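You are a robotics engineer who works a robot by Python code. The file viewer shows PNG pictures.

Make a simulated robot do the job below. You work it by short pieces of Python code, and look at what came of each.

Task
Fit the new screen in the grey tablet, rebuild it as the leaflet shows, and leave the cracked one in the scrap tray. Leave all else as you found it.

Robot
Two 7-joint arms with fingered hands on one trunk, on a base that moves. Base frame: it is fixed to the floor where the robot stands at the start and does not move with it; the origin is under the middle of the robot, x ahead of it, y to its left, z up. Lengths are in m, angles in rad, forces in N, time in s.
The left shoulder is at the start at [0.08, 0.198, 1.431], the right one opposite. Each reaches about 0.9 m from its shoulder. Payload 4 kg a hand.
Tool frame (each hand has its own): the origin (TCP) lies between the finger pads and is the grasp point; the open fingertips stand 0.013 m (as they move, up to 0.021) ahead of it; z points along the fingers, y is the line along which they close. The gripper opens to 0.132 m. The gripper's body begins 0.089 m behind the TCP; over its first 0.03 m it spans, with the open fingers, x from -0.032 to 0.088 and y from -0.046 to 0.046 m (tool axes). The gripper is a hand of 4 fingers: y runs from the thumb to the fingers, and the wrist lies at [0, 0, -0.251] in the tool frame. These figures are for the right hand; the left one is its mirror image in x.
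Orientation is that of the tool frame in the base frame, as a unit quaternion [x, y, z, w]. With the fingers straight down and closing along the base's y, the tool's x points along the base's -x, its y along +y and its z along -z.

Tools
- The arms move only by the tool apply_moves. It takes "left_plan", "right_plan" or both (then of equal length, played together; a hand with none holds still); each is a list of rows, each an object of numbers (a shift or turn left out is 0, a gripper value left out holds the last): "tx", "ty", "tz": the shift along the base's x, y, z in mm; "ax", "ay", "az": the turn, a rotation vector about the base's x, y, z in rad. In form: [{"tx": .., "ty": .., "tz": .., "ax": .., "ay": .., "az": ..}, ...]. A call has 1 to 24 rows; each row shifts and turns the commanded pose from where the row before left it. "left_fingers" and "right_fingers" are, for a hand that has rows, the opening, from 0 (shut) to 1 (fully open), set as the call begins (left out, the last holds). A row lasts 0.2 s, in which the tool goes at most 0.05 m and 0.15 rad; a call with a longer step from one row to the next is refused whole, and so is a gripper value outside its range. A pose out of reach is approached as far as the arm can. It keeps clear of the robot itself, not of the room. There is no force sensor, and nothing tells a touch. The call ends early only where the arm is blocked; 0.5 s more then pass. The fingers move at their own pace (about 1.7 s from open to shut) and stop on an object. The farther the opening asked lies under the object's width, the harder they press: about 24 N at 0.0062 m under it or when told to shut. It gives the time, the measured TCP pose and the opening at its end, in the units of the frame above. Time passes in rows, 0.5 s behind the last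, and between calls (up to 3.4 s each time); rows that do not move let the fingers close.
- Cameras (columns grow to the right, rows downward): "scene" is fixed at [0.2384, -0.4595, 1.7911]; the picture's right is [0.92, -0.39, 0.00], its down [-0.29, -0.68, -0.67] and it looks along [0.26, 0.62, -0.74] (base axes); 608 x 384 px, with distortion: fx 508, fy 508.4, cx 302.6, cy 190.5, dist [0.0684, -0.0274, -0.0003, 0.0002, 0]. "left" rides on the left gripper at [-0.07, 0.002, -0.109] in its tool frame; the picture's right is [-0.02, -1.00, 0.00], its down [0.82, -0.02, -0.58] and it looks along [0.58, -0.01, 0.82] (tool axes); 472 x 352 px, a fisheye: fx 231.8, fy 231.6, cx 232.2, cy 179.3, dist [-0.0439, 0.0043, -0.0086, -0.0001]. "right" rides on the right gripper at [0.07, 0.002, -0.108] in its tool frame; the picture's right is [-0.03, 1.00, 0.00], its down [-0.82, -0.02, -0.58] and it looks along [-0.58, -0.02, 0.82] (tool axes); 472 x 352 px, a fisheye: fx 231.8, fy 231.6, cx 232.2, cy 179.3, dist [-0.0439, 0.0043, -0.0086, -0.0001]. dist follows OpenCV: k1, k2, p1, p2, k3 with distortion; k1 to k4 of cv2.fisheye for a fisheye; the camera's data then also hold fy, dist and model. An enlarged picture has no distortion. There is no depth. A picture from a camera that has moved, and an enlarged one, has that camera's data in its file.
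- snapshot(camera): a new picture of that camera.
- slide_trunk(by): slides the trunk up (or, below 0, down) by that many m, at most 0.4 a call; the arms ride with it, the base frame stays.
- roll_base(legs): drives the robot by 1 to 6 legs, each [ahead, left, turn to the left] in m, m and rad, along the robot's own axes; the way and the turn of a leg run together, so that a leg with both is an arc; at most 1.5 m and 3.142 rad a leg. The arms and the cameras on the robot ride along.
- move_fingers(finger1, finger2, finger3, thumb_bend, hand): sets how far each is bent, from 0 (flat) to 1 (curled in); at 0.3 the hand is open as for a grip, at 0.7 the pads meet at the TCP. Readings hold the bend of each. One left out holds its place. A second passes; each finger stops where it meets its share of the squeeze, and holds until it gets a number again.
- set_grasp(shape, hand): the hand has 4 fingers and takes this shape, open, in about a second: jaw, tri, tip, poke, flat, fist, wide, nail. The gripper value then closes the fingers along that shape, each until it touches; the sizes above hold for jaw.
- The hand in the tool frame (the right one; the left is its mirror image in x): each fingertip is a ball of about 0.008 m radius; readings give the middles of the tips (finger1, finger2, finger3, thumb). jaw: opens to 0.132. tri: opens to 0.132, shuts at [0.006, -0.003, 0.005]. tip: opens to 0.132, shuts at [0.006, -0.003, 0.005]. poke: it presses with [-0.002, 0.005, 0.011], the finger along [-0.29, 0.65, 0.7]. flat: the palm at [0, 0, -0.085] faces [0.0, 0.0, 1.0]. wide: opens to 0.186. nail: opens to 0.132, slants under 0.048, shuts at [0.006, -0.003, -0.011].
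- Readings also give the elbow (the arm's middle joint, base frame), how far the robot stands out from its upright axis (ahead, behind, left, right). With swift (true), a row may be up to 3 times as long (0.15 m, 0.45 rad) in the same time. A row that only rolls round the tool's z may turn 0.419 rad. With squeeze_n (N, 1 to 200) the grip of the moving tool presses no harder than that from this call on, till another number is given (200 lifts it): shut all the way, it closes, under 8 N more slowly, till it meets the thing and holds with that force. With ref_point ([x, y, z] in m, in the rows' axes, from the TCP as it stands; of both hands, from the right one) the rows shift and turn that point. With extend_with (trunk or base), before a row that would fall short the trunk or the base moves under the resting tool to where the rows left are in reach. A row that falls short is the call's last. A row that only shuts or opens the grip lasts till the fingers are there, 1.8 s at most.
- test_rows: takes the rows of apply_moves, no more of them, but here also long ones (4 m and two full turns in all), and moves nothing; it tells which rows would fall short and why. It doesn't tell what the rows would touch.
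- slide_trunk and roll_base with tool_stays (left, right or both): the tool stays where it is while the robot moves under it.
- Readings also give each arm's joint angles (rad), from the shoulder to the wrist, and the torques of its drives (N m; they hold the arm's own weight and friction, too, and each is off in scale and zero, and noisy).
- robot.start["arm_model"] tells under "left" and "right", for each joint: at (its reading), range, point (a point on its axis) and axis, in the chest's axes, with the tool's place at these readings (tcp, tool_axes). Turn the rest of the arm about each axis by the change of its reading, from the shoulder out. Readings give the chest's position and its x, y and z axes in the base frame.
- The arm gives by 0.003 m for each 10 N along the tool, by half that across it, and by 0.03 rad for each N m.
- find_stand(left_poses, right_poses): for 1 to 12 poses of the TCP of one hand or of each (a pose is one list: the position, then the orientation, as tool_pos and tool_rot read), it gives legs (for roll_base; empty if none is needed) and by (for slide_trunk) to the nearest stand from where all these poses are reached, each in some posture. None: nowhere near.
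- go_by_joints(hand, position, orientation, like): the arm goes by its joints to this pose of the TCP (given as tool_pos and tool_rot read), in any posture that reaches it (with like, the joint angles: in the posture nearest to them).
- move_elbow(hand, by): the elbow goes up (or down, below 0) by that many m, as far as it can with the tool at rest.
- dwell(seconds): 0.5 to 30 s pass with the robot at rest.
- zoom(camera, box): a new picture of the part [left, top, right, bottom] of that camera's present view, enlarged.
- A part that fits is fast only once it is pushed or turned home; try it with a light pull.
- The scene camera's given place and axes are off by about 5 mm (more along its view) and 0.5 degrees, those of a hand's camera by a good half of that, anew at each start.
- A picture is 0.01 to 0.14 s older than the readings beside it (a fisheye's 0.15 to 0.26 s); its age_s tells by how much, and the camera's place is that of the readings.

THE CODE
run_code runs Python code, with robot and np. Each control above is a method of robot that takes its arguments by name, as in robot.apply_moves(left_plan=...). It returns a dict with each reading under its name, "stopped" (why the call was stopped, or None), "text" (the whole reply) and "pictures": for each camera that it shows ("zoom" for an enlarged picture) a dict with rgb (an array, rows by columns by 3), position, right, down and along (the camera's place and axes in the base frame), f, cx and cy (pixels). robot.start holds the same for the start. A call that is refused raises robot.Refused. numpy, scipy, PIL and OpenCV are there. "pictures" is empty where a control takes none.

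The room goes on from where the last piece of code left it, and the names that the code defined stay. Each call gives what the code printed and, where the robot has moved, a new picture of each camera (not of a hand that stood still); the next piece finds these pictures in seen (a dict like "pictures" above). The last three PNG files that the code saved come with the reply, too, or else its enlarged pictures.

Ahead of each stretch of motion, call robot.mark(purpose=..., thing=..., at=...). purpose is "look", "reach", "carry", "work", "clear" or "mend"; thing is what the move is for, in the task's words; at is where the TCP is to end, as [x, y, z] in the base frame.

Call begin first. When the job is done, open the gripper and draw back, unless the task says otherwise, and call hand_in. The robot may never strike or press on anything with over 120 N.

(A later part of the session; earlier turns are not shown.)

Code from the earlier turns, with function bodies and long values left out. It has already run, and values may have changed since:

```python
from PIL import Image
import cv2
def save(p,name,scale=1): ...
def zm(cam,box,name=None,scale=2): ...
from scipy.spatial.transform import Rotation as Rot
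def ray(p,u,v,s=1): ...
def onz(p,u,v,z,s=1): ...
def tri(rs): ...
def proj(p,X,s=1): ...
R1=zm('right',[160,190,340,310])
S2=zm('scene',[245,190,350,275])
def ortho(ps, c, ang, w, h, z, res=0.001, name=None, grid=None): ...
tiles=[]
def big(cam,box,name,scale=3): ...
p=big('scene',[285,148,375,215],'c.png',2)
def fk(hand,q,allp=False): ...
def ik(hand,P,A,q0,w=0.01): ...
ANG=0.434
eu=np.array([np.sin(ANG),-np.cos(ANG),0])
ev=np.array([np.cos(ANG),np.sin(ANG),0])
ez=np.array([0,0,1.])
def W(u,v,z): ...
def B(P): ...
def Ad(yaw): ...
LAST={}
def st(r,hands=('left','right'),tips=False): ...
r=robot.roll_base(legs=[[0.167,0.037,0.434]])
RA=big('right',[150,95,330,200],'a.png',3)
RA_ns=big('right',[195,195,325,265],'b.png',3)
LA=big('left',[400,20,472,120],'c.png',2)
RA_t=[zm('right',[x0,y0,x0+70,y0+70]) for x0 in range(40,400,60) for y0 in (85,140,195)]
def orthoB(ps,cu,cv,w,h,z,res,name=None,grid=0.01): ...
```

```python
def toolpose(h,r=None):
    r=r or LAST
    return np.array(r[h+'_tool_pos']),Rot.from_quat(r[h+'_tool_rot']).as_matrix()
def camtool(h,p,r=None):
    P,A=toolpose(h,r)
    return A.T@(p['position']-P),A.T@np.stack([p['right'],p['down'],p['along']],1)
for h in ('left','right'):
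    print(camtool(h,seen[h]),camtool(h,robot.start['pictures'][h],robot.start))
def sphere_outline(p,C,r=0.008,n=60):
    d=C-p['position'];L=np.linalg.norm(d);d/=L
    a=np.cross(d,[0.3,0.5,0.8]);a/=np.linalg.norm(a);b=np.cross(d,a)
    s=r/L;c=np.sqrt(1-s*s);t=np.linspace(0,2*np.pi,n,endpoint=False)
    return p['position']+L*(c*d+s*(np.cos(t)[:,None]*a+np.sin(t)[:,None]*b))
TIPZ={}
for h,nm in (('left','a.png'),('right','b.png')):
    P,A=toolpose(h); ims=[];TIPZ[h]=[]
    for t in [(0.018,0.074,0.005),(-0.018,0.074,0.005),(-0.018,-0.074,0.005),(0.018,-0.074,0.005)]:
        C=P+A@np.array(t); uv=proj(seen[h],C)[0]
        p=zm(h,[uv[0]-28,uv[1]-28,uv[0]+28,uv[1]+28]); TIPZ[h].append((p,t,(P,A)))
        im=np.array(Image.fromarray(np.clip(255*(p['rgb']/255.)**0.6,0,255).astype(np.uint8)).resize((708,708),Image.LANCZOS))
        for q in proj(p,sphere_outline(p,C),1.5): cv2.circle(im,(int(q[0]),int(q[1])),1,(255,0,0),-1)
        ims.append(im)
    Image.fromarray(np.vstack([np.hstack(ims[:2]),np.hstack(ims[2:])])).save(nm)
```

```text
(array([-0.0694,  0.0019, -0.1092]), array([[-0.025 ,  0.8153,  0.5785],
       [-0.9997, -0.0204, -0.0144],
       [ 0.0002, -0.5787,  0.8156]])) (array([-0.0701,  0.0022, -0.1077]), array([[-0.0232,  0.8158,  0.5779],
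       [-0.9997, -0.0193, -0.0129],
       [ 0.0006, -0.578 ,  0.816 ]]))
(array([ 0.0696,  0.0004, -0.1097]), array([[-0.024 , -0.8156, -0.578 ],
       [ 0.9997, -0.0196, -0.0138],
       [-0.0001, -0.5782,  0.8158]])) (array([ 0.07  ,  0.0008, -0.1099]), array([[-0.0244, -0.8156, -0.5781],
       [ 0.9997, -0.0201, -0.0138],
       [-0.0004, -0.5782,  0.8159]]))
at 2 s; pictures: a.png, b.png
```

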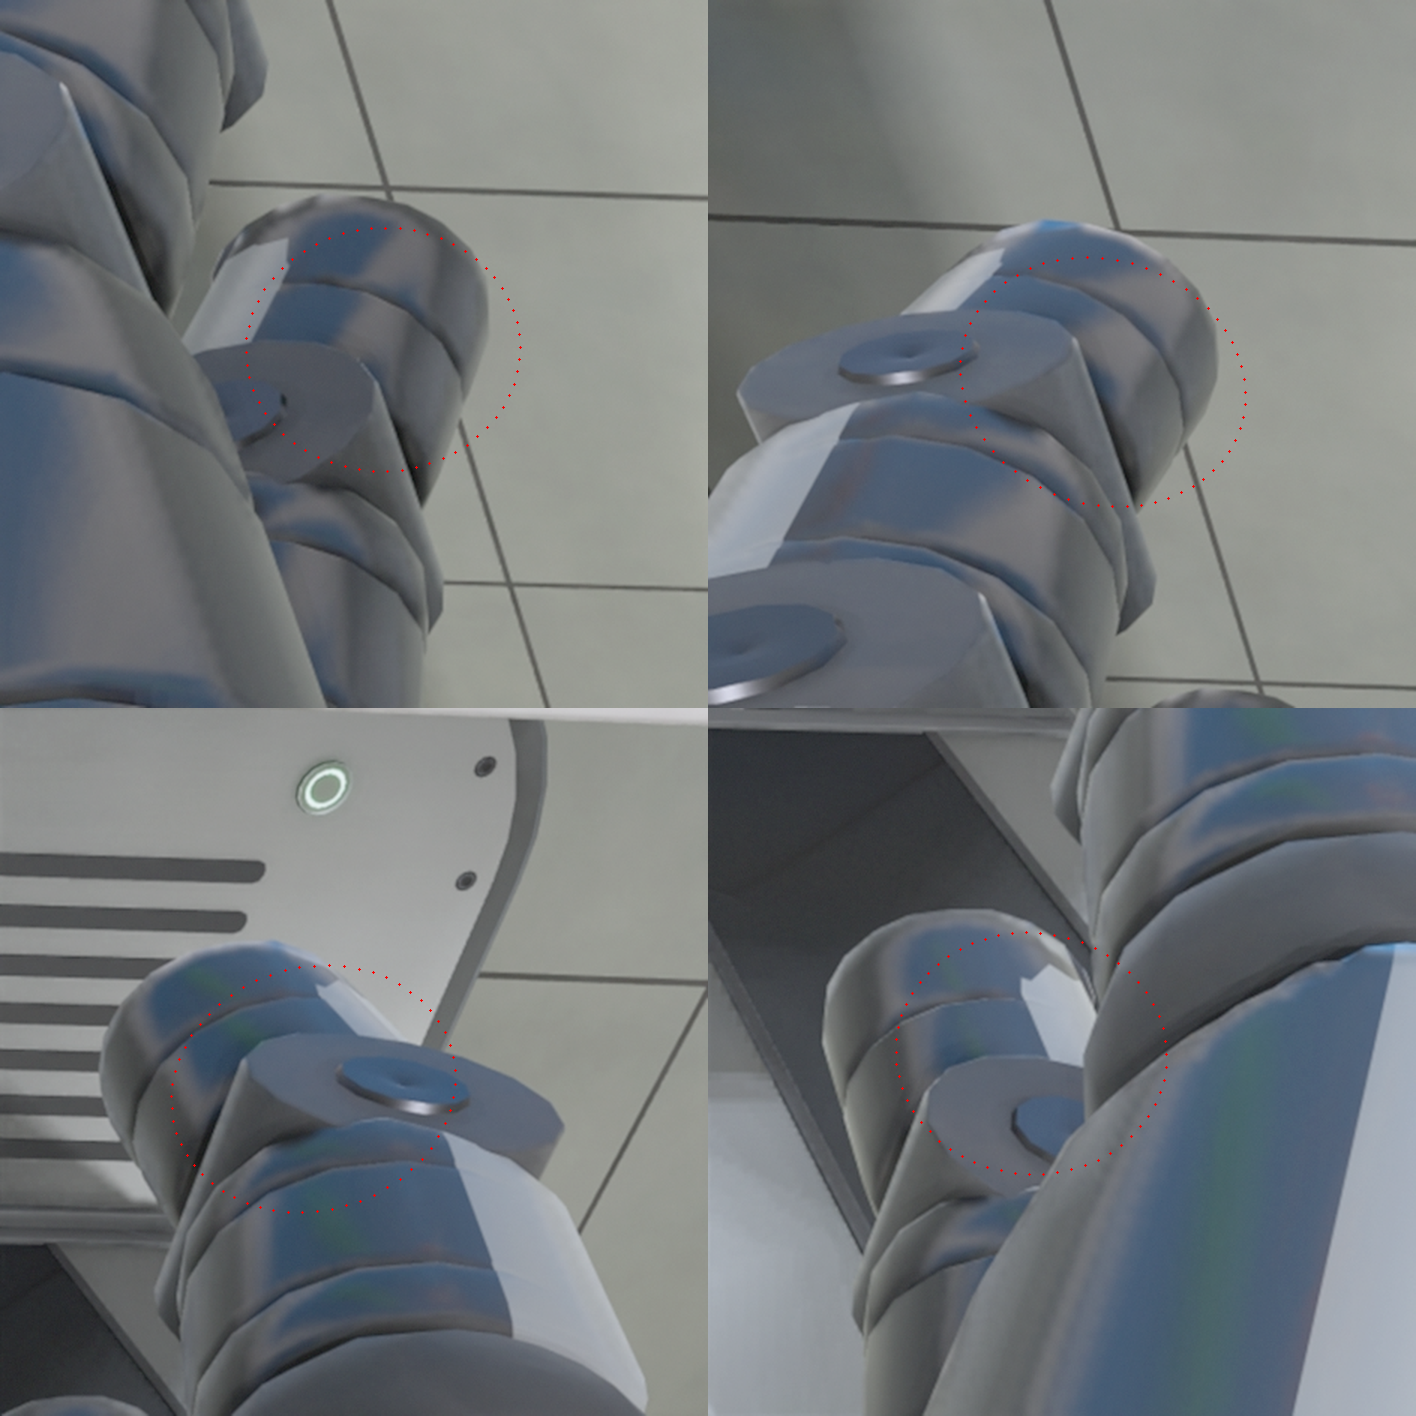

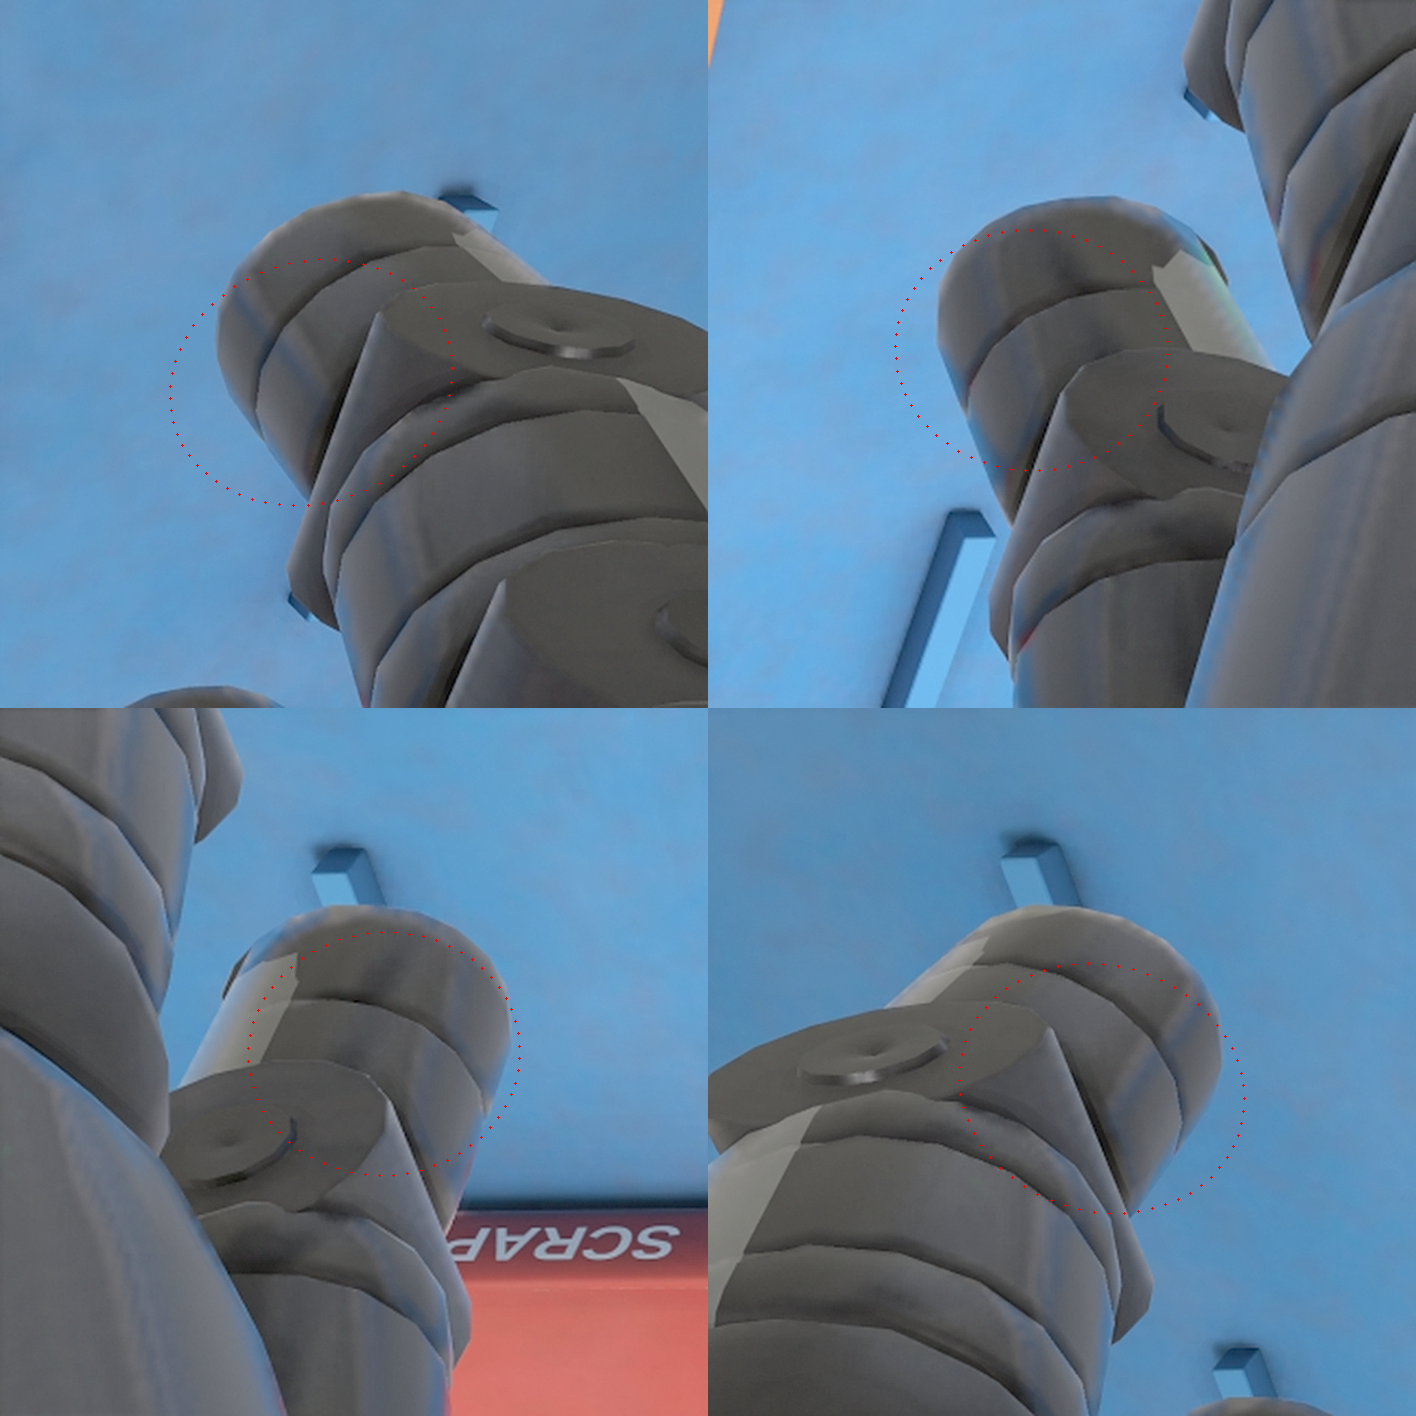

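```python
CMD={h:[*toolpose(h)] for h in ('left','right')}
for h in CMD: # orientation best guess from readings
    pass
LOG=[]
def Ay(yaw): return Ad(ANG+yaw)
def path_pts(P0,wps,rad=0.03):
    pts=[P0]+list(wps); out=[pts[0]]
    for i in range(1,len(pts)-1):
        a,b,c=pts[i-1],pts[i],pts[i+1]
        l1=np.linalg.norm(b-a);l2=np.linalg.norm(c-b)
        r1=min(rad,l1*0.5);r2=min(rad,l2*0.5)
        p=b+(a-b)/l1*r1;q=b+(c-b)/l2*r2
        for t in np.linspace(0,1,12): out.append((1-t)**2*p+2*t*(1-t)*b+t*t*q)
    out.append(pts[-1]); return np.array(out)
def ease(n,k=0.25):
    t=(np.arange(n)+.5)/n; v=np.minimum(1,np.minimum(t,1-t)/k+0.1); s=np.cumsum(v); return s/s[-1]
def mkrows(h,wps,A1=None,n=10,rad=0.03,rot_span=(0,1),k=0.25,rv=None):
    P0,A0=CMD[h]; pts=path_pts(P0,[np.array(w,float) for w in wps],rad)
    d=np.r_[0,np.cumsum(np.linalg.norm(np.diff(pts,axis=0),axis=1))]
    s=ease(n,k) if n>2 else (np.arange(n)+1)/n
    Ps=np.stack([np.interp(s*d[-1],d,pts[:,j]) for j in range(3)],1) if d[-1]>1e-9 else np.tile(P0,(n,1))
    if rv is None: rv=Rot.from_matrix(A1@A0.T).as_rotvec() if A1 is not None else np.zeros(3)
    sr=np.clip((s-rot_span[0])/(rot_span[1]-rot_span[0]),0,1)
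    rows=[];pp=P0;sp=0
    for P,x in zip(Ps,sr):
        dp=(P-pp)*1000;da=rv*(x-sp);pp=P;sp=x
        rows.append(dict(tx=float(dp[0]),ty=float(dp[1]),tz=float(dp[2]),ax=float(da[0]),ay=float(da[1]),az=float(da[2])))
    return rows
def rowmax(rows): return max(np.linalg.norm([r.get('tx',0),r.get('ty',0),r.get('tz',0)]) for r in rows),max(np.linalg.norm([r.get('ax',0),r.get('ay',0),r.get('az',0)]) for r in rows)
def Z(n): return [dict(tx=0.) for _ in range(n)]
def adv(h,rows):
    P,A=CMD[h]
    for r in rows:
        P=P+np.array([r.get('tx',0),r.get('ty',0),r.get('tz',0)])/1000
        A=Rot.from_rotvec([r.get('ax',0),r.get('ay',0),r.get('az',0)]).as_matrix()@A
    CMD[h]=[P,A]
def go(left=None,right=None,tips=False,**kw):
    a={}
    if left: a['left_plan']=left
    if right: a['right_plan']=right
    r=robot.apply_moves(**a,**kw)
    if left: adv('left',left)
    if right: adv('right',right)
    hs=[h for h,x in (('left',left),('right',right)) if x]
    st(r,hs,tips)
    for h in hs:
        P,A=toolpose(h)
        print('   cmd',B(CMD[h][0]),'meas-cmd mm',np.round(B(P-CMD[h][0])*1000,1),'rot',B(Rot.from_matrix(A@CMD[h][1].T).as_rotvec()))
    if r['stopped']: print(r['text'])
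    LOG.append((r['time'],{h:(CMD[h][0].copy(),CMD[h][1].copy(),*toolpose(h)) for h in CMD}))
    return r
L=mkrows('left',[W(-0.20,0.52,0.99),W(-0.011,0.5623,1.0)],Ay(0),n=16,rad=0.1)
Rr=mkrows('right',[W(0.235,0.53,1.02)],rv=np.array([0,0,np.pi/2-0.0075])+Rot.from_matrix(Ay(np.pi/2+0.0075)@CMD['right'][1].T).as_rotvec(),n=16)
print(rowmax(L),rowmax(Rr))
print(robot.test_rows(left_plan=L,right_plan=Rr)['text'])
```

```text
(np.float64(29.24678700233893), np.float64(0.12314885967987159)) (np.float64(19.112834519018797), np.float64(0.12213597006875675))
right hand would fall short: row 15, 16 (row 15: the arm would meet the robot's body; short by 0.006 m and 0.035 rad; no clear posture reaches the last pose from here; it does with the base 0.0 m ahead and 0.1 to the left; it does with the tool turned by [0.105, -0.244, 0.0] rad about the base axes; with extend_with the robot looks for a place from which the rows are in reach)
left fingertips at the last pose, as now bent (base frame): [[0.578, 0.26, 0.996], [0.563, 0.293, 0.996], [0.429, 0.23, 0.996], [0.444, 0.198, 0.996]]
right fingertips at the last pose, as now bent (base frame): [[0.519, -0.039, 1.017], [0.503, -0.007, 1.017], [0.638, 0.056, 1.017], [0.653, 0.023, 1.017]]
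at 2 s; pictures: scene
```

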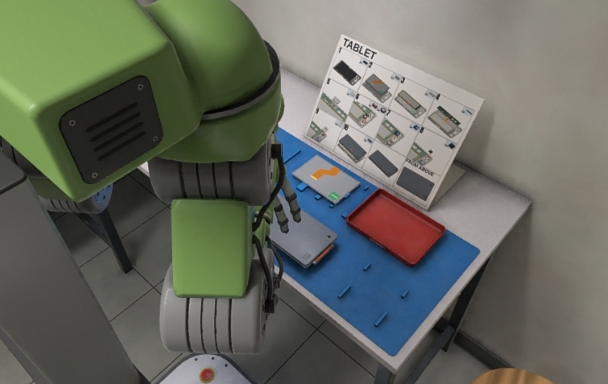

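```python
def rv_to(h,yaw_to,yaw_from):
    base=np.array([0,0,yaw_to-yaw_from]); A=Rot.from_rotvec(base).as_matrix()@CMD[h][1]
    return base+Rot.from_matrix(Ay(yaw_to)@A.T).as_rotvec()
def trow(P0,P1,rv=np.zeros(3)):
    d=(P1-P0)*1000; return dict(tx=d[0],ty=d[1],tz=d[2],ax=rv[0],ay=rv[1],az=rv[2])
dz=0.08
for yaw in (np.pi,0):
    pts=[CMD['right'][0],W(0.235,0.59,0.995),W(-0.0,0.6,0.91+dz),W(-0.02,0.6,0.84+dz),W(0.237,0.61,0.88+dz),W(0.237,0.61,0.82+dz),W(0.237,0.525,0.88+dz),W(0.237,0.525,0.82+dz),W(0.168,0.75,0.88+dz),W(0.168,0.75,0.82+dz),W(-0.067,0.76,0.82+dz)]
    rows=[trow(pts[i],pts[i+1],rv_to('right',yaw,np.pi/2) if i==0 else np.zeros(3)) for i in range(len(pts)-1)]
    print(yaw,robot.test_rows(right_plan=rows)['text'])
```

```text
3.141592653589793 every row is in reach
right fingertips at the last pose, as now bent (base frame): [[0.6, 0.331, 0.897], [0.585, 0.364, 0.897], [0.72, 0.426, 0.897], [0.735, 0.393, 0.897]]
0 every row is in reach
right fingertips at the last pose, as now bent (base frame): [[0.72, 0.426, 0.897], [0.735, 0.393, 0.897], [0.6, 0.331, 0.897], [0.585, 0.364, 0.897]]
at 2 s; pictures: scene
```

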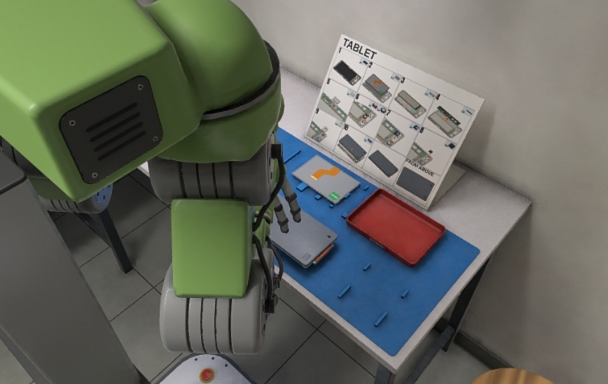

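```python
L=mkrows('left',[W(-0.20,0.52,0.99),W(-0.011,0.5623,1.0)],Ay(0),n=15,rad=0.1)
Rr=mkrows('right',[W(0.235,0.58,0.995)],rv=rv_to('right',np.pi,np.pi/2),n=15)
print(rowmax(L),rowmax(Rr))
t=robot.test_rows(left_plan=L,right_plan=Rr)['text'];print(t)
if 'every row' in t:
    robot.mark(purpose='reach',thing='back cover of the grey tablet',at=list(W(-0.011,0.5623,0.846)))
    r=go(L,Rr)
    VL1=[zm('left',[x0,y0,x0+80,y0+80]) for x0 in range(120,300,70) for y0 in (60,130,200)]
    VR1=[zm('right',[x0,y0,x0+80,y0+80]) for x0 in range(120,300,70) for y0 in (60,130,200)]
    F1={h:robot.snapshot(camera=h)['pictures'][h] for h in ('left','right')}
    print(r['trunk travel left (down, up)'])
    r=robot.slide_trunk(by=-0.08); st(r)
    for h in CMD: CMD[h][0]=CMD[h][0]+np.array([0,0,-0.08]); print(B(toolpose(h)[0]-CMD[h][0])*1000)
```

```text
(np.float64(31.196827032282684), np.float64(0.13135878365852965)) (np.float64(21.394631211348198), np.float64(0.130278368490771))
every row is in reach
left fingertips at the last pose, as now bent (base frame): [[0.578, 0.26, 0.996], [0.563, 0.292, 0.996], [0.429, 0.23, 0.996], [0.444, 0.198, 0.996]]
right fingertips at the last pose, as now bent (base frame): [[0.563, -0.018, 0.993], [0.548, 0.014, 0.993], [0.683, 0.076, 0.992], [0.698, 0.044, 0.992]]
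t 3.4 stopped stopped in row 4 (left hand): the arm was blocked (arm near the robot's body); the commanded pose is now the measured one
left uvz [-0.3325  0.4644  0.9387] yaw 1.448 zaxis [-0.0011 -0.0038 -1.    ] w 0.1318 q [ 0.54 -0.75  0.94  1.65  0.85 -2.32  1.76]
right uvz [0.0132 0.4912 0.9935] yaw 1.7063 zaxis [-0.0009 -0.0059 -1.    ] w 0.1318 q [-0.64 -0.65  1.13  1.49  1.06 -2.59 -0.01]
   cmd [-0.011   0.5623  1.    ] meas-cmd mm [-321.5  -97.9  -61.3] rot [-0.0024  0.0037  1.448 ]
   cmd [0.235 0.58  0.995] meas-cmd mm [-221.8  -88.8   -1.5] rot [-0.0034 -0.0027 -1.4353]
time: 3.4
left_tool_pos: [0.2815, 0.4969, 0.9387]
left_tool_rot: [-0.155, 0.988, 0.0, -0.002]
left_grip_width: 0.1318
left_shape: jaw
left_bend: [0.3, 0.3, 0.3, 0.3]
left_fingertips: [[-0.0181, 0.0741, 0.0053], [0.018, 0.0743, 0.0047], [0.0175, -0.0742, 0.0049], [-0.0188, -0.0738, 0.0045]]
left_joint angles: [0.538, -0.749, 0.935, 1.646, 0.85, -2.32, 1.758]
left_joint torques: [-0.25, 2.64, 8.96, 6.81, -0.05, -0.13, 0.09]
left_elbow: [0.1108, 0.2422, 1.1464]
right_tool_pos: [0.4512, 0.1946, 0.9935]
right_tool_rot: [-0.281, 0.96, 0.0, -0.003]
right_grip_width: 0.1318
right_shape: jaw
right_bend: [0.3, 0.3, 0.3, 0.3]
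right_fingertips: [[0.0173, 0.0734, 0.005], [-0.0184, 0.0743, 0.0047], [-0.0176, -0.0736, 0.0052], [0.018, -0.0737, 0.0047]]
right_joint angles: [-0.639, -0.648, 1.126, 1.487, 1.056, -2.587, -0.007]
right_joint torques: [0.22, 4.34, 15.84, 8.43, -0.07, 0.09, -0.05]
right_elbow: [0.3112, -0.0677, 1.1616]
left joints allow a turn about the tool's z of: [5.061, 0.0]
right joints allow a turn about the tool's z of: [3.316, -3.142]
trunk travel left (down, up): [-0.839, 0.001]
robot x, y, heading: [0.1517, 0.0721, 0.442]
stands out: [0.396, 0.275, 0.417, 0.339]
chest position: [0.1517, 0.0723, 1.4275]
chest axes: [[0.9049, 0.4257, -0.0007], [-0.4257, 0.9049, -0.0009], [0.0003, 0.0011, 1.0]]
stopped in row 4 (left hand): the arm was blocked (arm near the robot's body); the commanded pose is now the measured one
[-0.839, 0.001]
t 4.9 stopped None
left uvz [-0.3325  0.4649  0.8591] yaw 1.448 zaxis [-0.003  -0.0033 -1.    ] w 0.1318 q [ 0.54 -0.74  0.92  1.65  0.84 -2.31  1.75]
right uvz [0.0141 0.4911 0.9138] yaw 1.7063 zaxis [-0.0009 -0.0059 -1.    ] w 0.1318 q [-0.64 -0.63  1.1   1.5   1.06 -2.59 -0.  ]
[-321.5231  -97.3697  -60.9   ]
[-220.885   -88.9066   -1.2   ]
at 5 s; pictures: scene, right, left, 094_zoom.png, 095_zoom.png, 096_zoom.png
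```

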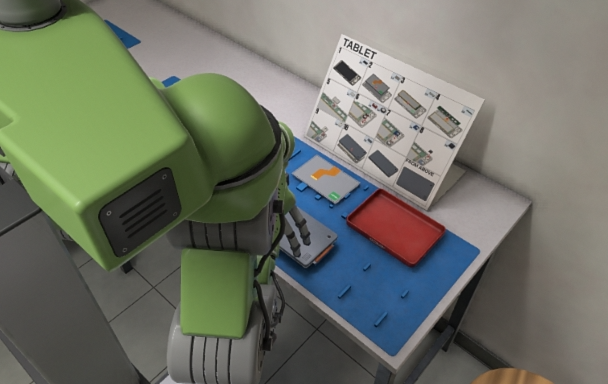

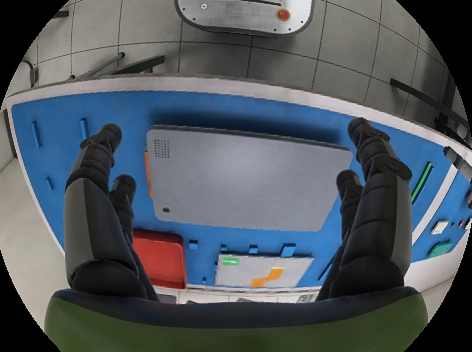

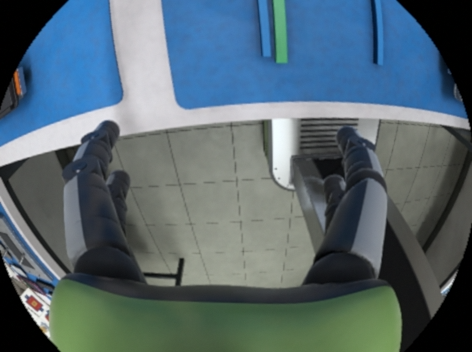

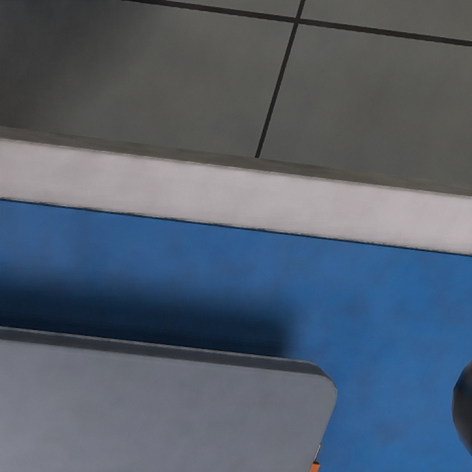

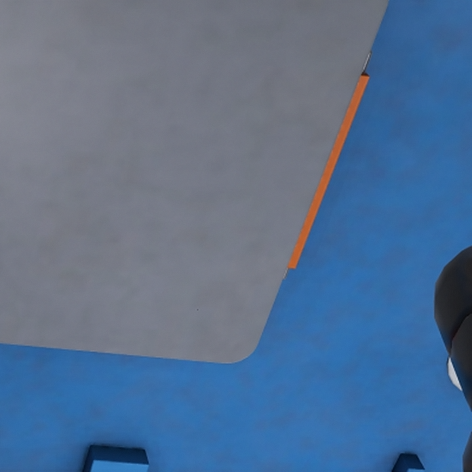

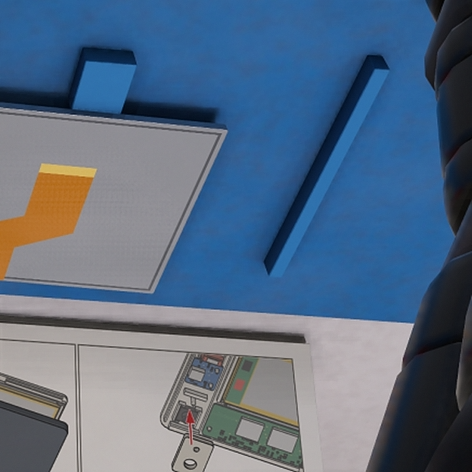

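```python
class Stop(Exception): pass
_go=go
def go(*a,**k):
    r=_go(*a,**k)
    if r['stopped']:
        for h in CMD: CMD[h]=[*toolpose(h)]
        raise Stop(r['stopped'])
    return r
for h in CMD: CMD[h]=[*toolpose(h)]
VIEWS={}
def cap(h,name,region=None,step=50,size=60):
    base=robot.snapshot(camera=h)['pictures'][h]
    x0,y0,x1,y1=region or (110,20,370,290)
    ts=[]
    for x in np.arange(x0,x1-size+step,step):
        for y in np.arange(y0,y1-size+step,step):
            try: ts.append(zm(h,[x,y,min(x+size,base['rgb'].shape[1]),min(y+size,base['rgb'].shape[0])]))
            except robot.Refused as e: pass
    VIEWS[name]=dict(h=h,base=base,tiles=ts,tool=toolpose(h) if h!='scene' else None,cmd=[c.copy() for c in CMD[h]] if h!='scene' else None)
    return VIEWS[name]
VIEWS['R_a']=dict(h='right',base=RA,tiles=RA_t)
VIEWS['R_b']=dict(h='right',base=F1['right'],tiles=VR1)
VIEWS['S0']=dict(h='scene',base=robot.start['pictures']['scene'],tiles=tiles)
import time
t0=time.time(); cap('right','R_c',(110,100,370,300),step=60,size=70); print(time.time()-t0)
L=mkrows('left',[W(-0.31,0.585,0.92),W(-0.011,0.5623,0.92)],Ay(0),n=16,rad=0.1,rot_span=(0.1,1))
Rr=mkrows('right',[W(0.05,0.57,0.915),W(0.235,0.58,0.915)],rv=rv_to('right',np.pi,1.706),n=16,rad=0.1)
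print(rowmax(L),rowmax(Rr))
t=robot.test_rows(left_plan=L,right_plan=Rr)['text'];print(t)
if 'every row' in t:
    r=go(L,Rr)
    save(r['pictures']['left'],'a.png',2)
```

```text
13.114782810211182
(np.float64(31.947559577081112), np.float64(0.12569708119039616)) (np.float64(20.344099324007146), np.float64(0.11213290478114284))
every row is in reach
left fingertips at the last pose, as now bent (base frame): [[0.58, 0.261, 0.915], [0.565, 0.293, 0.915], [0.431, 0.231, 0.914], [0.446, 0.198, 0.914]]
right fingertips at the last pose, as now bent (base frame): [[0.565, -0.017, 0.911], [0.55, 0.016, 0.911], [0.684, 0.078, 0.91], [0.699, 0.045, 0.91]]
t 9.3 stopped None
left uvz [-0.0103  0.5614  0.9196] yaw 0.0007 zaxis [-0.0017 -0.0011 -1.    ] w 0.1318 q [-0.54 -0.35  0.99  1.33  1.05 -2.58  1.59]
right uvz [0.2348 0.5787 0.9159] yaw -3.1481 zaxis [-0.0078 -0.0026 -1.    ] w 0.1318 q [ 0.13 -0.46  0.96  1.48  1.1  -2.63 -2.16]
   cmd [-0.011   0.5623  0.92  ] meas-cmd mm [ 0.7 -0.9 -0.4] rot [-0.0011  0.0017  0.0007]
   cmd [0.235 0.58  0.915] meas-cmd mm [-0.2 -1.3  0.9] rot [ 0.0014  0.0086 -0.0065]
Traceback (most recent call last):
  File "code16", line 33, in <module>
    save(r['pictures']['left'],'a.png',2)
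         ~~~~~~~~~~~~~^^^^^^^^
KeyError: 'left'
at 9 s; pictures: scene, right, left, 119_zoom.png, 120_zoom.png, 121_zoom.png
```

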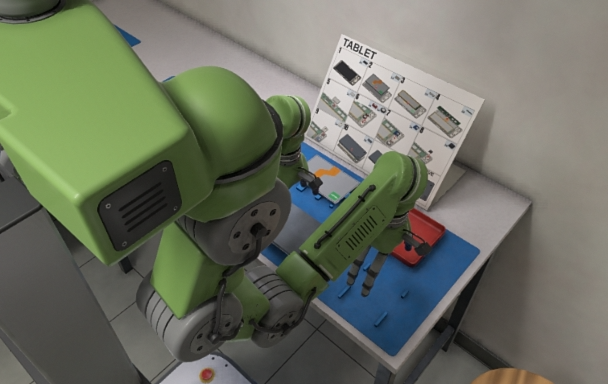

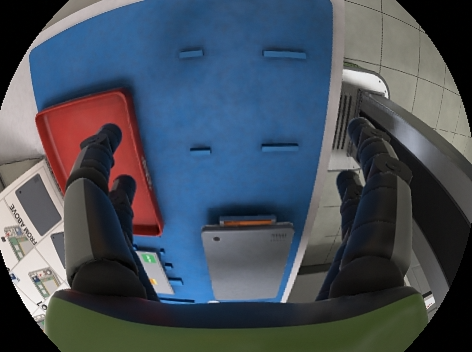

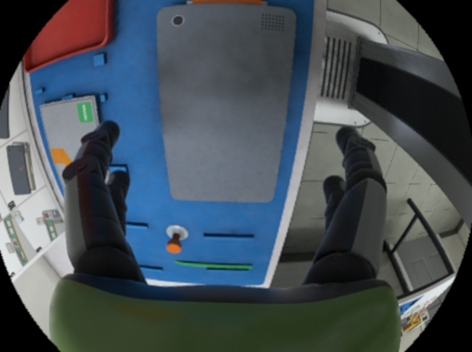

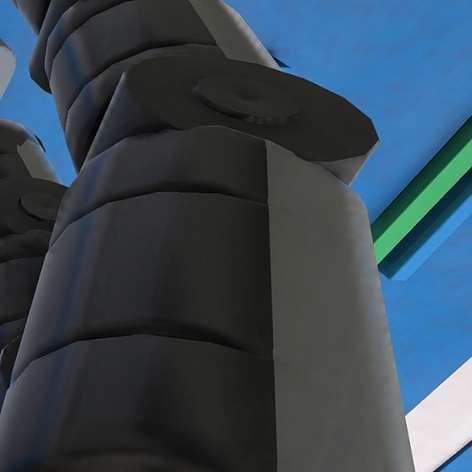

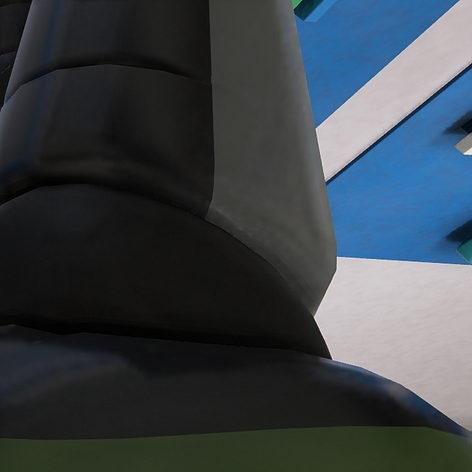

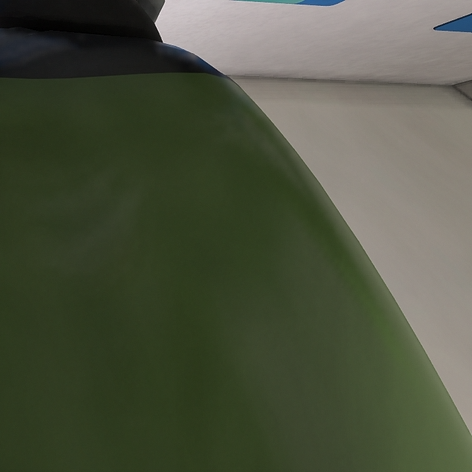

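```python
import datetime; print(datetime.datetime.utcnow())
cap('left','L_a',(20,0,320,280),step=60,size=70)
cap('right','R_d',(120,30,330,300),step=60,size=70)
a=orthoB(VIEWS['L_a']['tiles'],-0.011,0.562,0.26,0.16,0.8415,0.0002,'a.png')
a=orthoB(VIEWS['R_d']['tiles'],0.1,0.562,0.42,0.2,0.8415,0.0003,'b.png')
a=orthoB(VIEWS['L_a']['tiles'],-0.06,0.75,0.26,0.16,0.813,0.0002,'c.png')
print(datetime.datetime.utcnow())
```

```text
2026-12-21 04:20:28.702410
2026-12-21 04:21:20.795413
at 9 s; pictures: a.png, b.png, c.png
```

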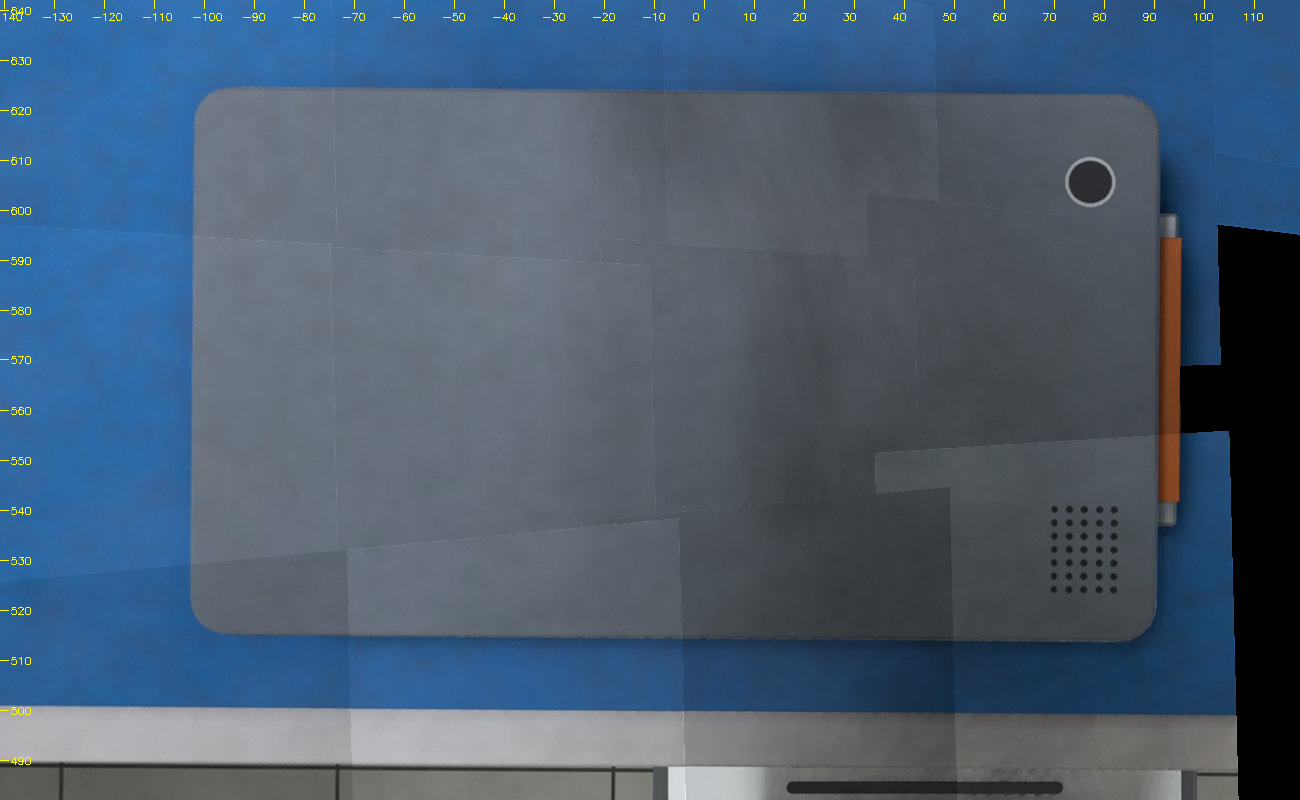

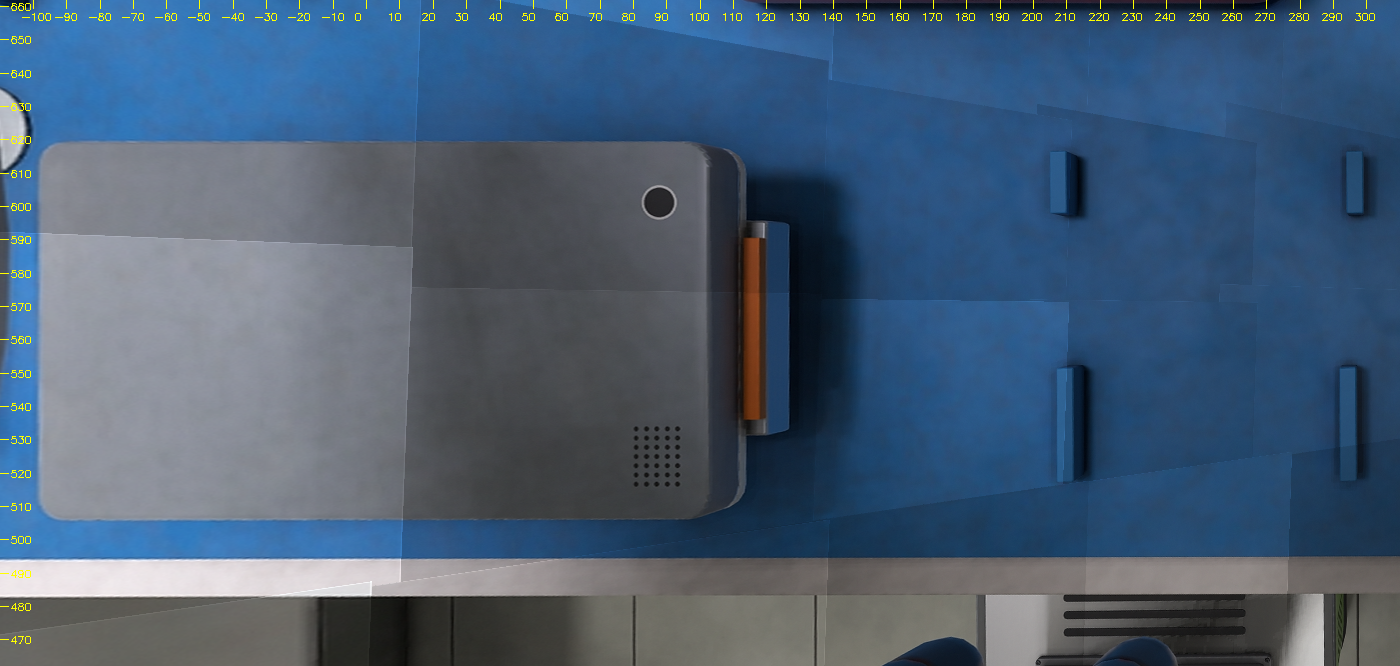

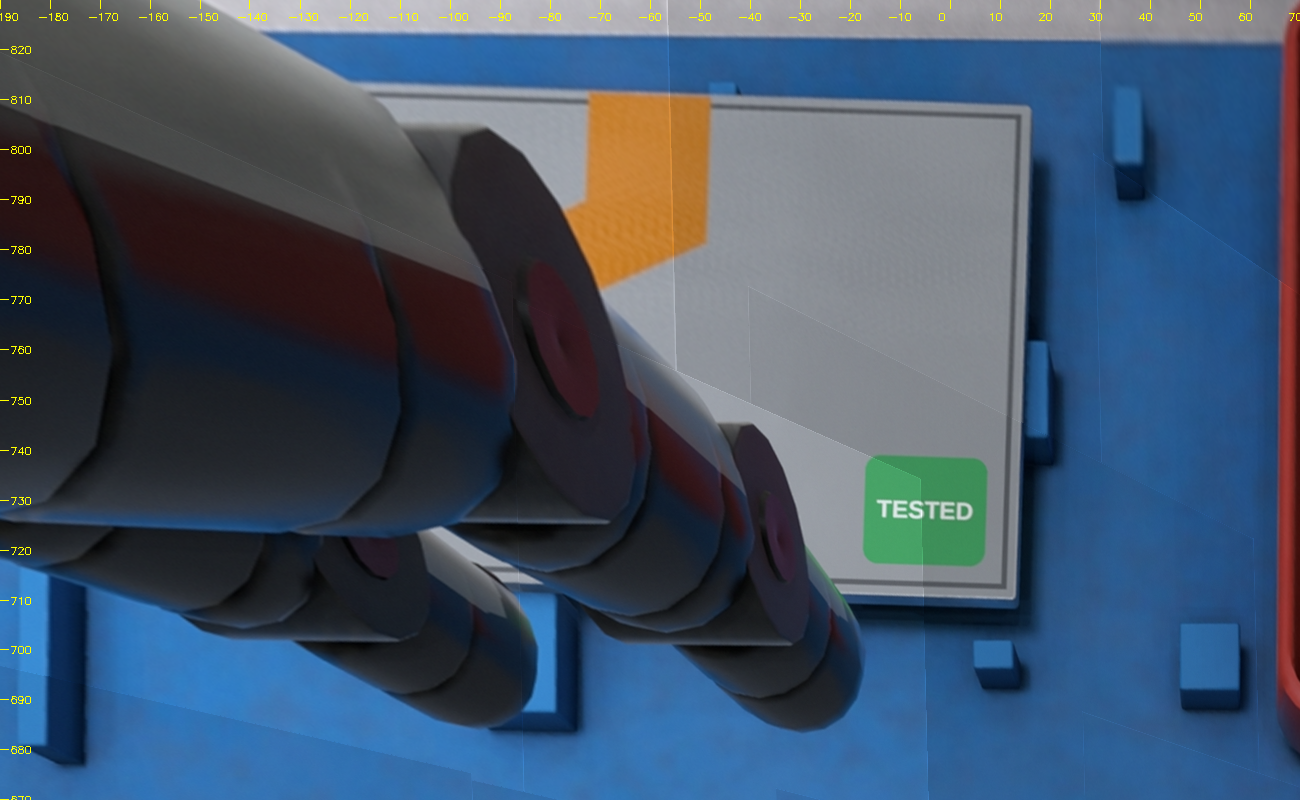

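```python
VIEWS['R_0']=dict(h='right',base=R1,tiles=[R1])
VIEWS['L_0']=dict(h='left',base=LA,tiles=[LA])
CORR={}  # per view: (R, t) in the camera frame
def cpic(p,D):
    if D is None: return p
    Rc=np.stack([p['right'],p['down'],p['along']],1); 
    U,_,Vt=np.linalg.svd(Rc);Rc=U@Vt
    q=dict(p); q['position']=p['position']+Rc@D[3:6]; Rn=Rc@Rot.from_rotvec(D[:3]).as_matrix()
    q['right'],q['down'],q['along']=Rn.T; return q
MOUNT={'left':np.zeros(6),'right':np.zeros(6),'scene':np.zeros(6)}
def vD(name): return MOUNT[VIEWS[name]['h']]+CORR.get(name,np.zeros(6))
def vt(name): return [cpic(p,vD(name)) for p in VIEWS[name]['tiles']]
def ortho2(ps,cu,cv,w,h,z,res,gain=False):
    Wd=int(round(w/res));H=int(round(h/res))
    uu,vv=np.meshgrid((np.arange(Wd)-Wd/2+.5)*res+cu,-(np.arange(H)-H/2+.5)*res+cv)
    P=(uu[...,None]*eu+vv[...,None]*ev+z*ez).reshape(-1,3)
    out=np.zeros((H,Wd,3),np.uint8);best=np.full((H,Wd),-1e9)
    for p in ps:
        hh,ww=p['rgb'].shape[:2]
        uv=proj(p,P).reshape(H,Wd,2).astype(np.float32)
        sc=np.minimum(np.minimum(uv[...,0],ww-1-uv[...,0]),np.minimum(uv[...,1],hh-1-uv[...,1]))
        m=(sc>=1)&(sc>best)&(((P-p['position'])@p['along']).reshape(H,Wd)>0.01)
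        if not m.any(): continue
        im=cv2.remap(p['rgb'],uv[...,0],uv[...,1],cv2.INTER_CUBIC); out[m]=im[m];best[m]=sc[m]
    return out,best>0
def camdir(name,X):  # direction in the camera's frame of a (corrected) world point
    p=cpic(VIEWS[name]['tiles'][0],vD(name)); d=X-p['position']; d=np.array([d@p['right'],d@p['down'],d@p['along']]); return d/np.linalg.norm(d)
def bp(im,s1,s2):
    g=np.log(im.astype(np.float32).mean(2)+8); return cv2.GaussianBlur(g,(0,0),s1)-cv2.GaussianBlur(g,(0,0),s2)
def subpk(R):
    _,m,_,(x,y)=cv2.minMaxLoc(R)
    if not(0<x<R.shape[1]-1 and 0<y<R.shape[0]-1): return -1,x,y
    dx=0.5*(R[y,x-1]-R[y,x+1])/(R[y,x-1]-2*R[y,x]+R[y,x+1]-1e-12);dy=0.5*(R[y-1,x]-R[y+1,x])/(R[y-1,x]-2*R[y,x]+R[y+1,x]-1e-12)
    return m,x+dx,y+dy
def matchfeat(ref,names,u,v,z,size,search,res=0.0002,thr=0.7):
    T,m=ortho2(vt(ref),u,v,size,size,z,res)
    obs={ref:camdir(ref,W(u,v,z))}; info={}
    T=bp(T,1.5,12)
    for n in names:
        if n==ref: continue
        I,m=ortho2(vt(n),u,v,size+2*search,size+2*search,z,res)
        if m.mean()<0.3: continue
        R=cv2.matchTemplate(bp(I,1.5,12),T,cv2.TM_CCOEFF_NORMED); s,x,y=subpk(R)
        du=(x-(R.shape[1]-1)/2)*res;dv=-(y-(R.shape[0]-1)/2)*res
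        info[n]=(round(s,2),round(du*1000,1),round(dv*1000,1))
        if s>thr: obs[n]=camdir(n,W(u+du,v+dv,z))
    return obs,info
NAMES=list(VIEWS)
FE={}
for nm,(u,v,z,sz) in dict(cam=(0.075,0.601,0.8415,0.014),gr=(0.0745,0.525,0.8415,0.022),lab=(-0.0095,0.728,0.813,0.028),yel=(-0.092,0.743,0.813,0.03),fx=(-0.06,0.785,0.813,0.02),fy=(-0.1,0.779,0.813,0.016),sc1=(-0.1435,0.8115,0.813,0.01)).items():
    o,i=matchfeat('R_a',NAMES,u,v,z,sz,0.02); FE[nm]=dict(obs=o,X=W(u,v,z),pl='cover' if z>0.83 else 'scr'); print(nm,i)
```

```text
cam {'R_b': (0.99, np.float32(1.5), np.float32(-2.3)), 'S0': (0.99, np.float32(3.7), np.float32(-5.0)), 'R_c': (0.99, np.float32(3.3), np.float32(-3.6)), 'L_a': (0.92, np.float32(2.1), np.float32(4.5)), 'R_d': (0.99, np.float32(12.8), np.float32(0.1)), 'R_0': (0.9, np.float32(-1.0), np.float32(-0.5))}
gr {'R_b': (0.99, np.float32(1.4), np.float32(-2.6)), 'S0': (0.98, np.float32(3.6), np.float32(-5.9)), 'R_c': (0.99, np.float32(3.0), np.float32(-3.8)), 'L_a': (0.88, np.float32(1.4), np.float32(7.1)), 'R_d': (0.99, np.float32(12.6), np.float32(-0.0)), 'R_0': (0.95, np.float32(-0.9), np.float32(-1.7))}
lab {'R_b': (0.97, np.float32(1.6), np.float32(-2.4)), 'S0': (0.96, np.float32(0.7), np.float32(-6.4)), 'R_c': (0.97, np.float32(2.8), np.float32(-1.4)), 'L_a': (0.92, np.float32(4.6), np.float32(-0.1)), 'R_d': (0.95, np.float32(5.5), np.float32(-2.1))}
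yel {'R_b': (0.94, np.float32(1.7), np.float32(-2.3)), 'S0': (0.96, np.float32(1.0), np.float32(-6.7)), 'R_c': (0.95, np.float32(2.3), np.float32(-1.2)), 'L_a': (0.29, np.float32(12.2), np.float32(-14.9)), 'R_d': (0.62, np.float32(-17.2), np.float32(7.2))}
fx {'R_b': (0.96, np.float32(1.8), np.float32(-2.5)), 'S0': (0.97, np.float32(1.0), np.float32(-7.0)), 'R_c': (0.96, np.float32(2.6), np.float32(-1.2)), 'L_a': (0.95, np.float32(6.4), np.float32(-1.0)), 'R_d': (0.3, np.float32(6.4), np.float32(1.2))}
fy {'R_b': (0.92, np.float32(1.9), np.float32(-2.5)), 'S0': (0.92, np.float32(1.3), np.float32(-7.1)), 'R_c': (0.92, np.float32(2.4), np.float32(-1.0)), 'L_a': (-1, -8.2, -20.0), 'R_d': (-1, 20.0, 12.6)}
sc1 {'R_b': (0.97, np.float32(1.8), np.float32(-1.9)), 'S0': (0.95, np.float32(1.3), np.float32(-7.1)), 'R_c': (0.95, np.float32(1.7), np.float32(-0.2)), 'L_a': (-1, 10.2, 20.0), 'R_d': (0.42, np.float32(8.7), np.float32(19.2))}
at 9 s; pictures: none, as the robot has not moved
```

```python
# fingertip outline points, picked on the 708 px tiles shown before
pick={'left':[[(232,235),(270,207),(320,196),(372,198),(420,212),(462,240),(487,283)],
              [(1000-708,234),(1045-708,220),(1100-708,226),(1150-708,248),(1195-708,286),(1216-708,330)],
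              [(101,1070-708),(112,1020-708),(150,975-708),(200,951-708),(260,940-708),(300,948-708)],
              [(823-708,1035-708),(830-708,985-708),(865-708,940-708),(915-708,915-708),(970-708,909-708),(1020-708,921-708),(1065-708,947-708)]],
      'right':[[(217,335),(226,285),(262,235),(315,204),(370,191),(415,193),(455,212)],
               [(938-708,315),(946-708,268),(985-708,225),(1040-708,202),(1095-708,196),(1150-708,204),(1190-708,225)],
               [(250,945-708),(290,920-708),(350,906-708),(410,912-708),(465,940-708),(500,985-708),(510,1035-708)],
               [(1000-708,922-708),(1050-708,905-708),(1110-708,915-708),(1170-708,950-708),(1210-708,995-708),(1221-708,1045-708)]]}
TIPOBS={}
for h in pick:
    TIPOBS[h]=[]
    for (p,t,(P,A)),pts in zip(TIPZ[h],pick[h]):
        ds=[]
        for q in pts:
            d=np.array([((q[0]+.5)/1.5-.5-p['cx'])/p['f'],((q[1]+.5)/1.5-.5-p['cy'])/p['f'],1]);ds.append(d/np.linalg.norm(d))
        TIPOBS[h].append((np.array(t),np.array(ds)))
# nominal camera-in-tool from all readings so far
CT={}
def avgct(h,lst):
    ts=[camtool(h,p,r) for p,r in lst]
    for t in ts: print(h,t[0],Rot.from_matrix(t[1]@ts[0][1].T).as_rotvec())
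    return np.mean([t[0] for t in ts],0),Rot.from_matrix([t[1] for t in ts]).mean().as_matrix()
def rd(h,PA): return {h+'_tool_pos':PA[0],h+'_tool_rot':Rot.from_matrix(PA[1]).as_quat()}
CT['left']=avgct('left',[(robot.start['pictures']['left'],robot.start),(TIPZ['left'][0][0],rd('left',TIPZ['left'][0][2])),(VIEWS['L_a']['base'],rd('left',VIEWS['L_a']['tool']))])
CT['right']=avgct('right',[(robot.start['pictures']['right'],robot.start),(TIPZ['right'][0][0],rd('right',TIPZ['right'][0][2]))]+[(VIEWS[n]['base'],rd('right',VIEWS[n]['tool'])) for n in ('R_c','R_d')])
for n in ('R_c','R_d','L_a'):
    print(n,[np.abs(p['position']-VIEWS[n]['base']['position']).max() for p in VIEWS[n]['tiles'][::4]])
```

```text
left [-0.0701  0.0022 -0.1077] [-0. -0. -0.]
left [-0.0694  0.0019 -0.1092] [ 0.0005  0.0008 -0.0018]
left [-0.0693  0.0017 -0.1092] [ 0.0005 -0.0023 -0.0009]
right [ 0.07    0.0008 -0.1099] [-0.  0.  0.]
right [ 0.0696  0.0004 -0.1097] [ 0.0003  0.     -0.0004]
right [ 0.0717 -0.     -0.1095] [ 0.0019 -0.0015  0.0031]
right [ 0.0721  0.0027 -0.1075] [-0.0004  0.0007  0.0011]
R_c [np.float64(0.0), np.float64(0.0), np.float64(0.0), np.float64(0.0), np.float64(0.0)]
R_d [np.float64(0.0), np.float64(0.0), np.float64(0.0), np.float64(0.0), np.float64(0.0)]
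L_a [np.float64(0.0), np.float64(0.0), np.float64(0.0), np.float64(0.0), np.float64(0.0), np.float64(0.0), np.float64(0.0)]
at 9 s; pictures: none, as the robot has not moved
```

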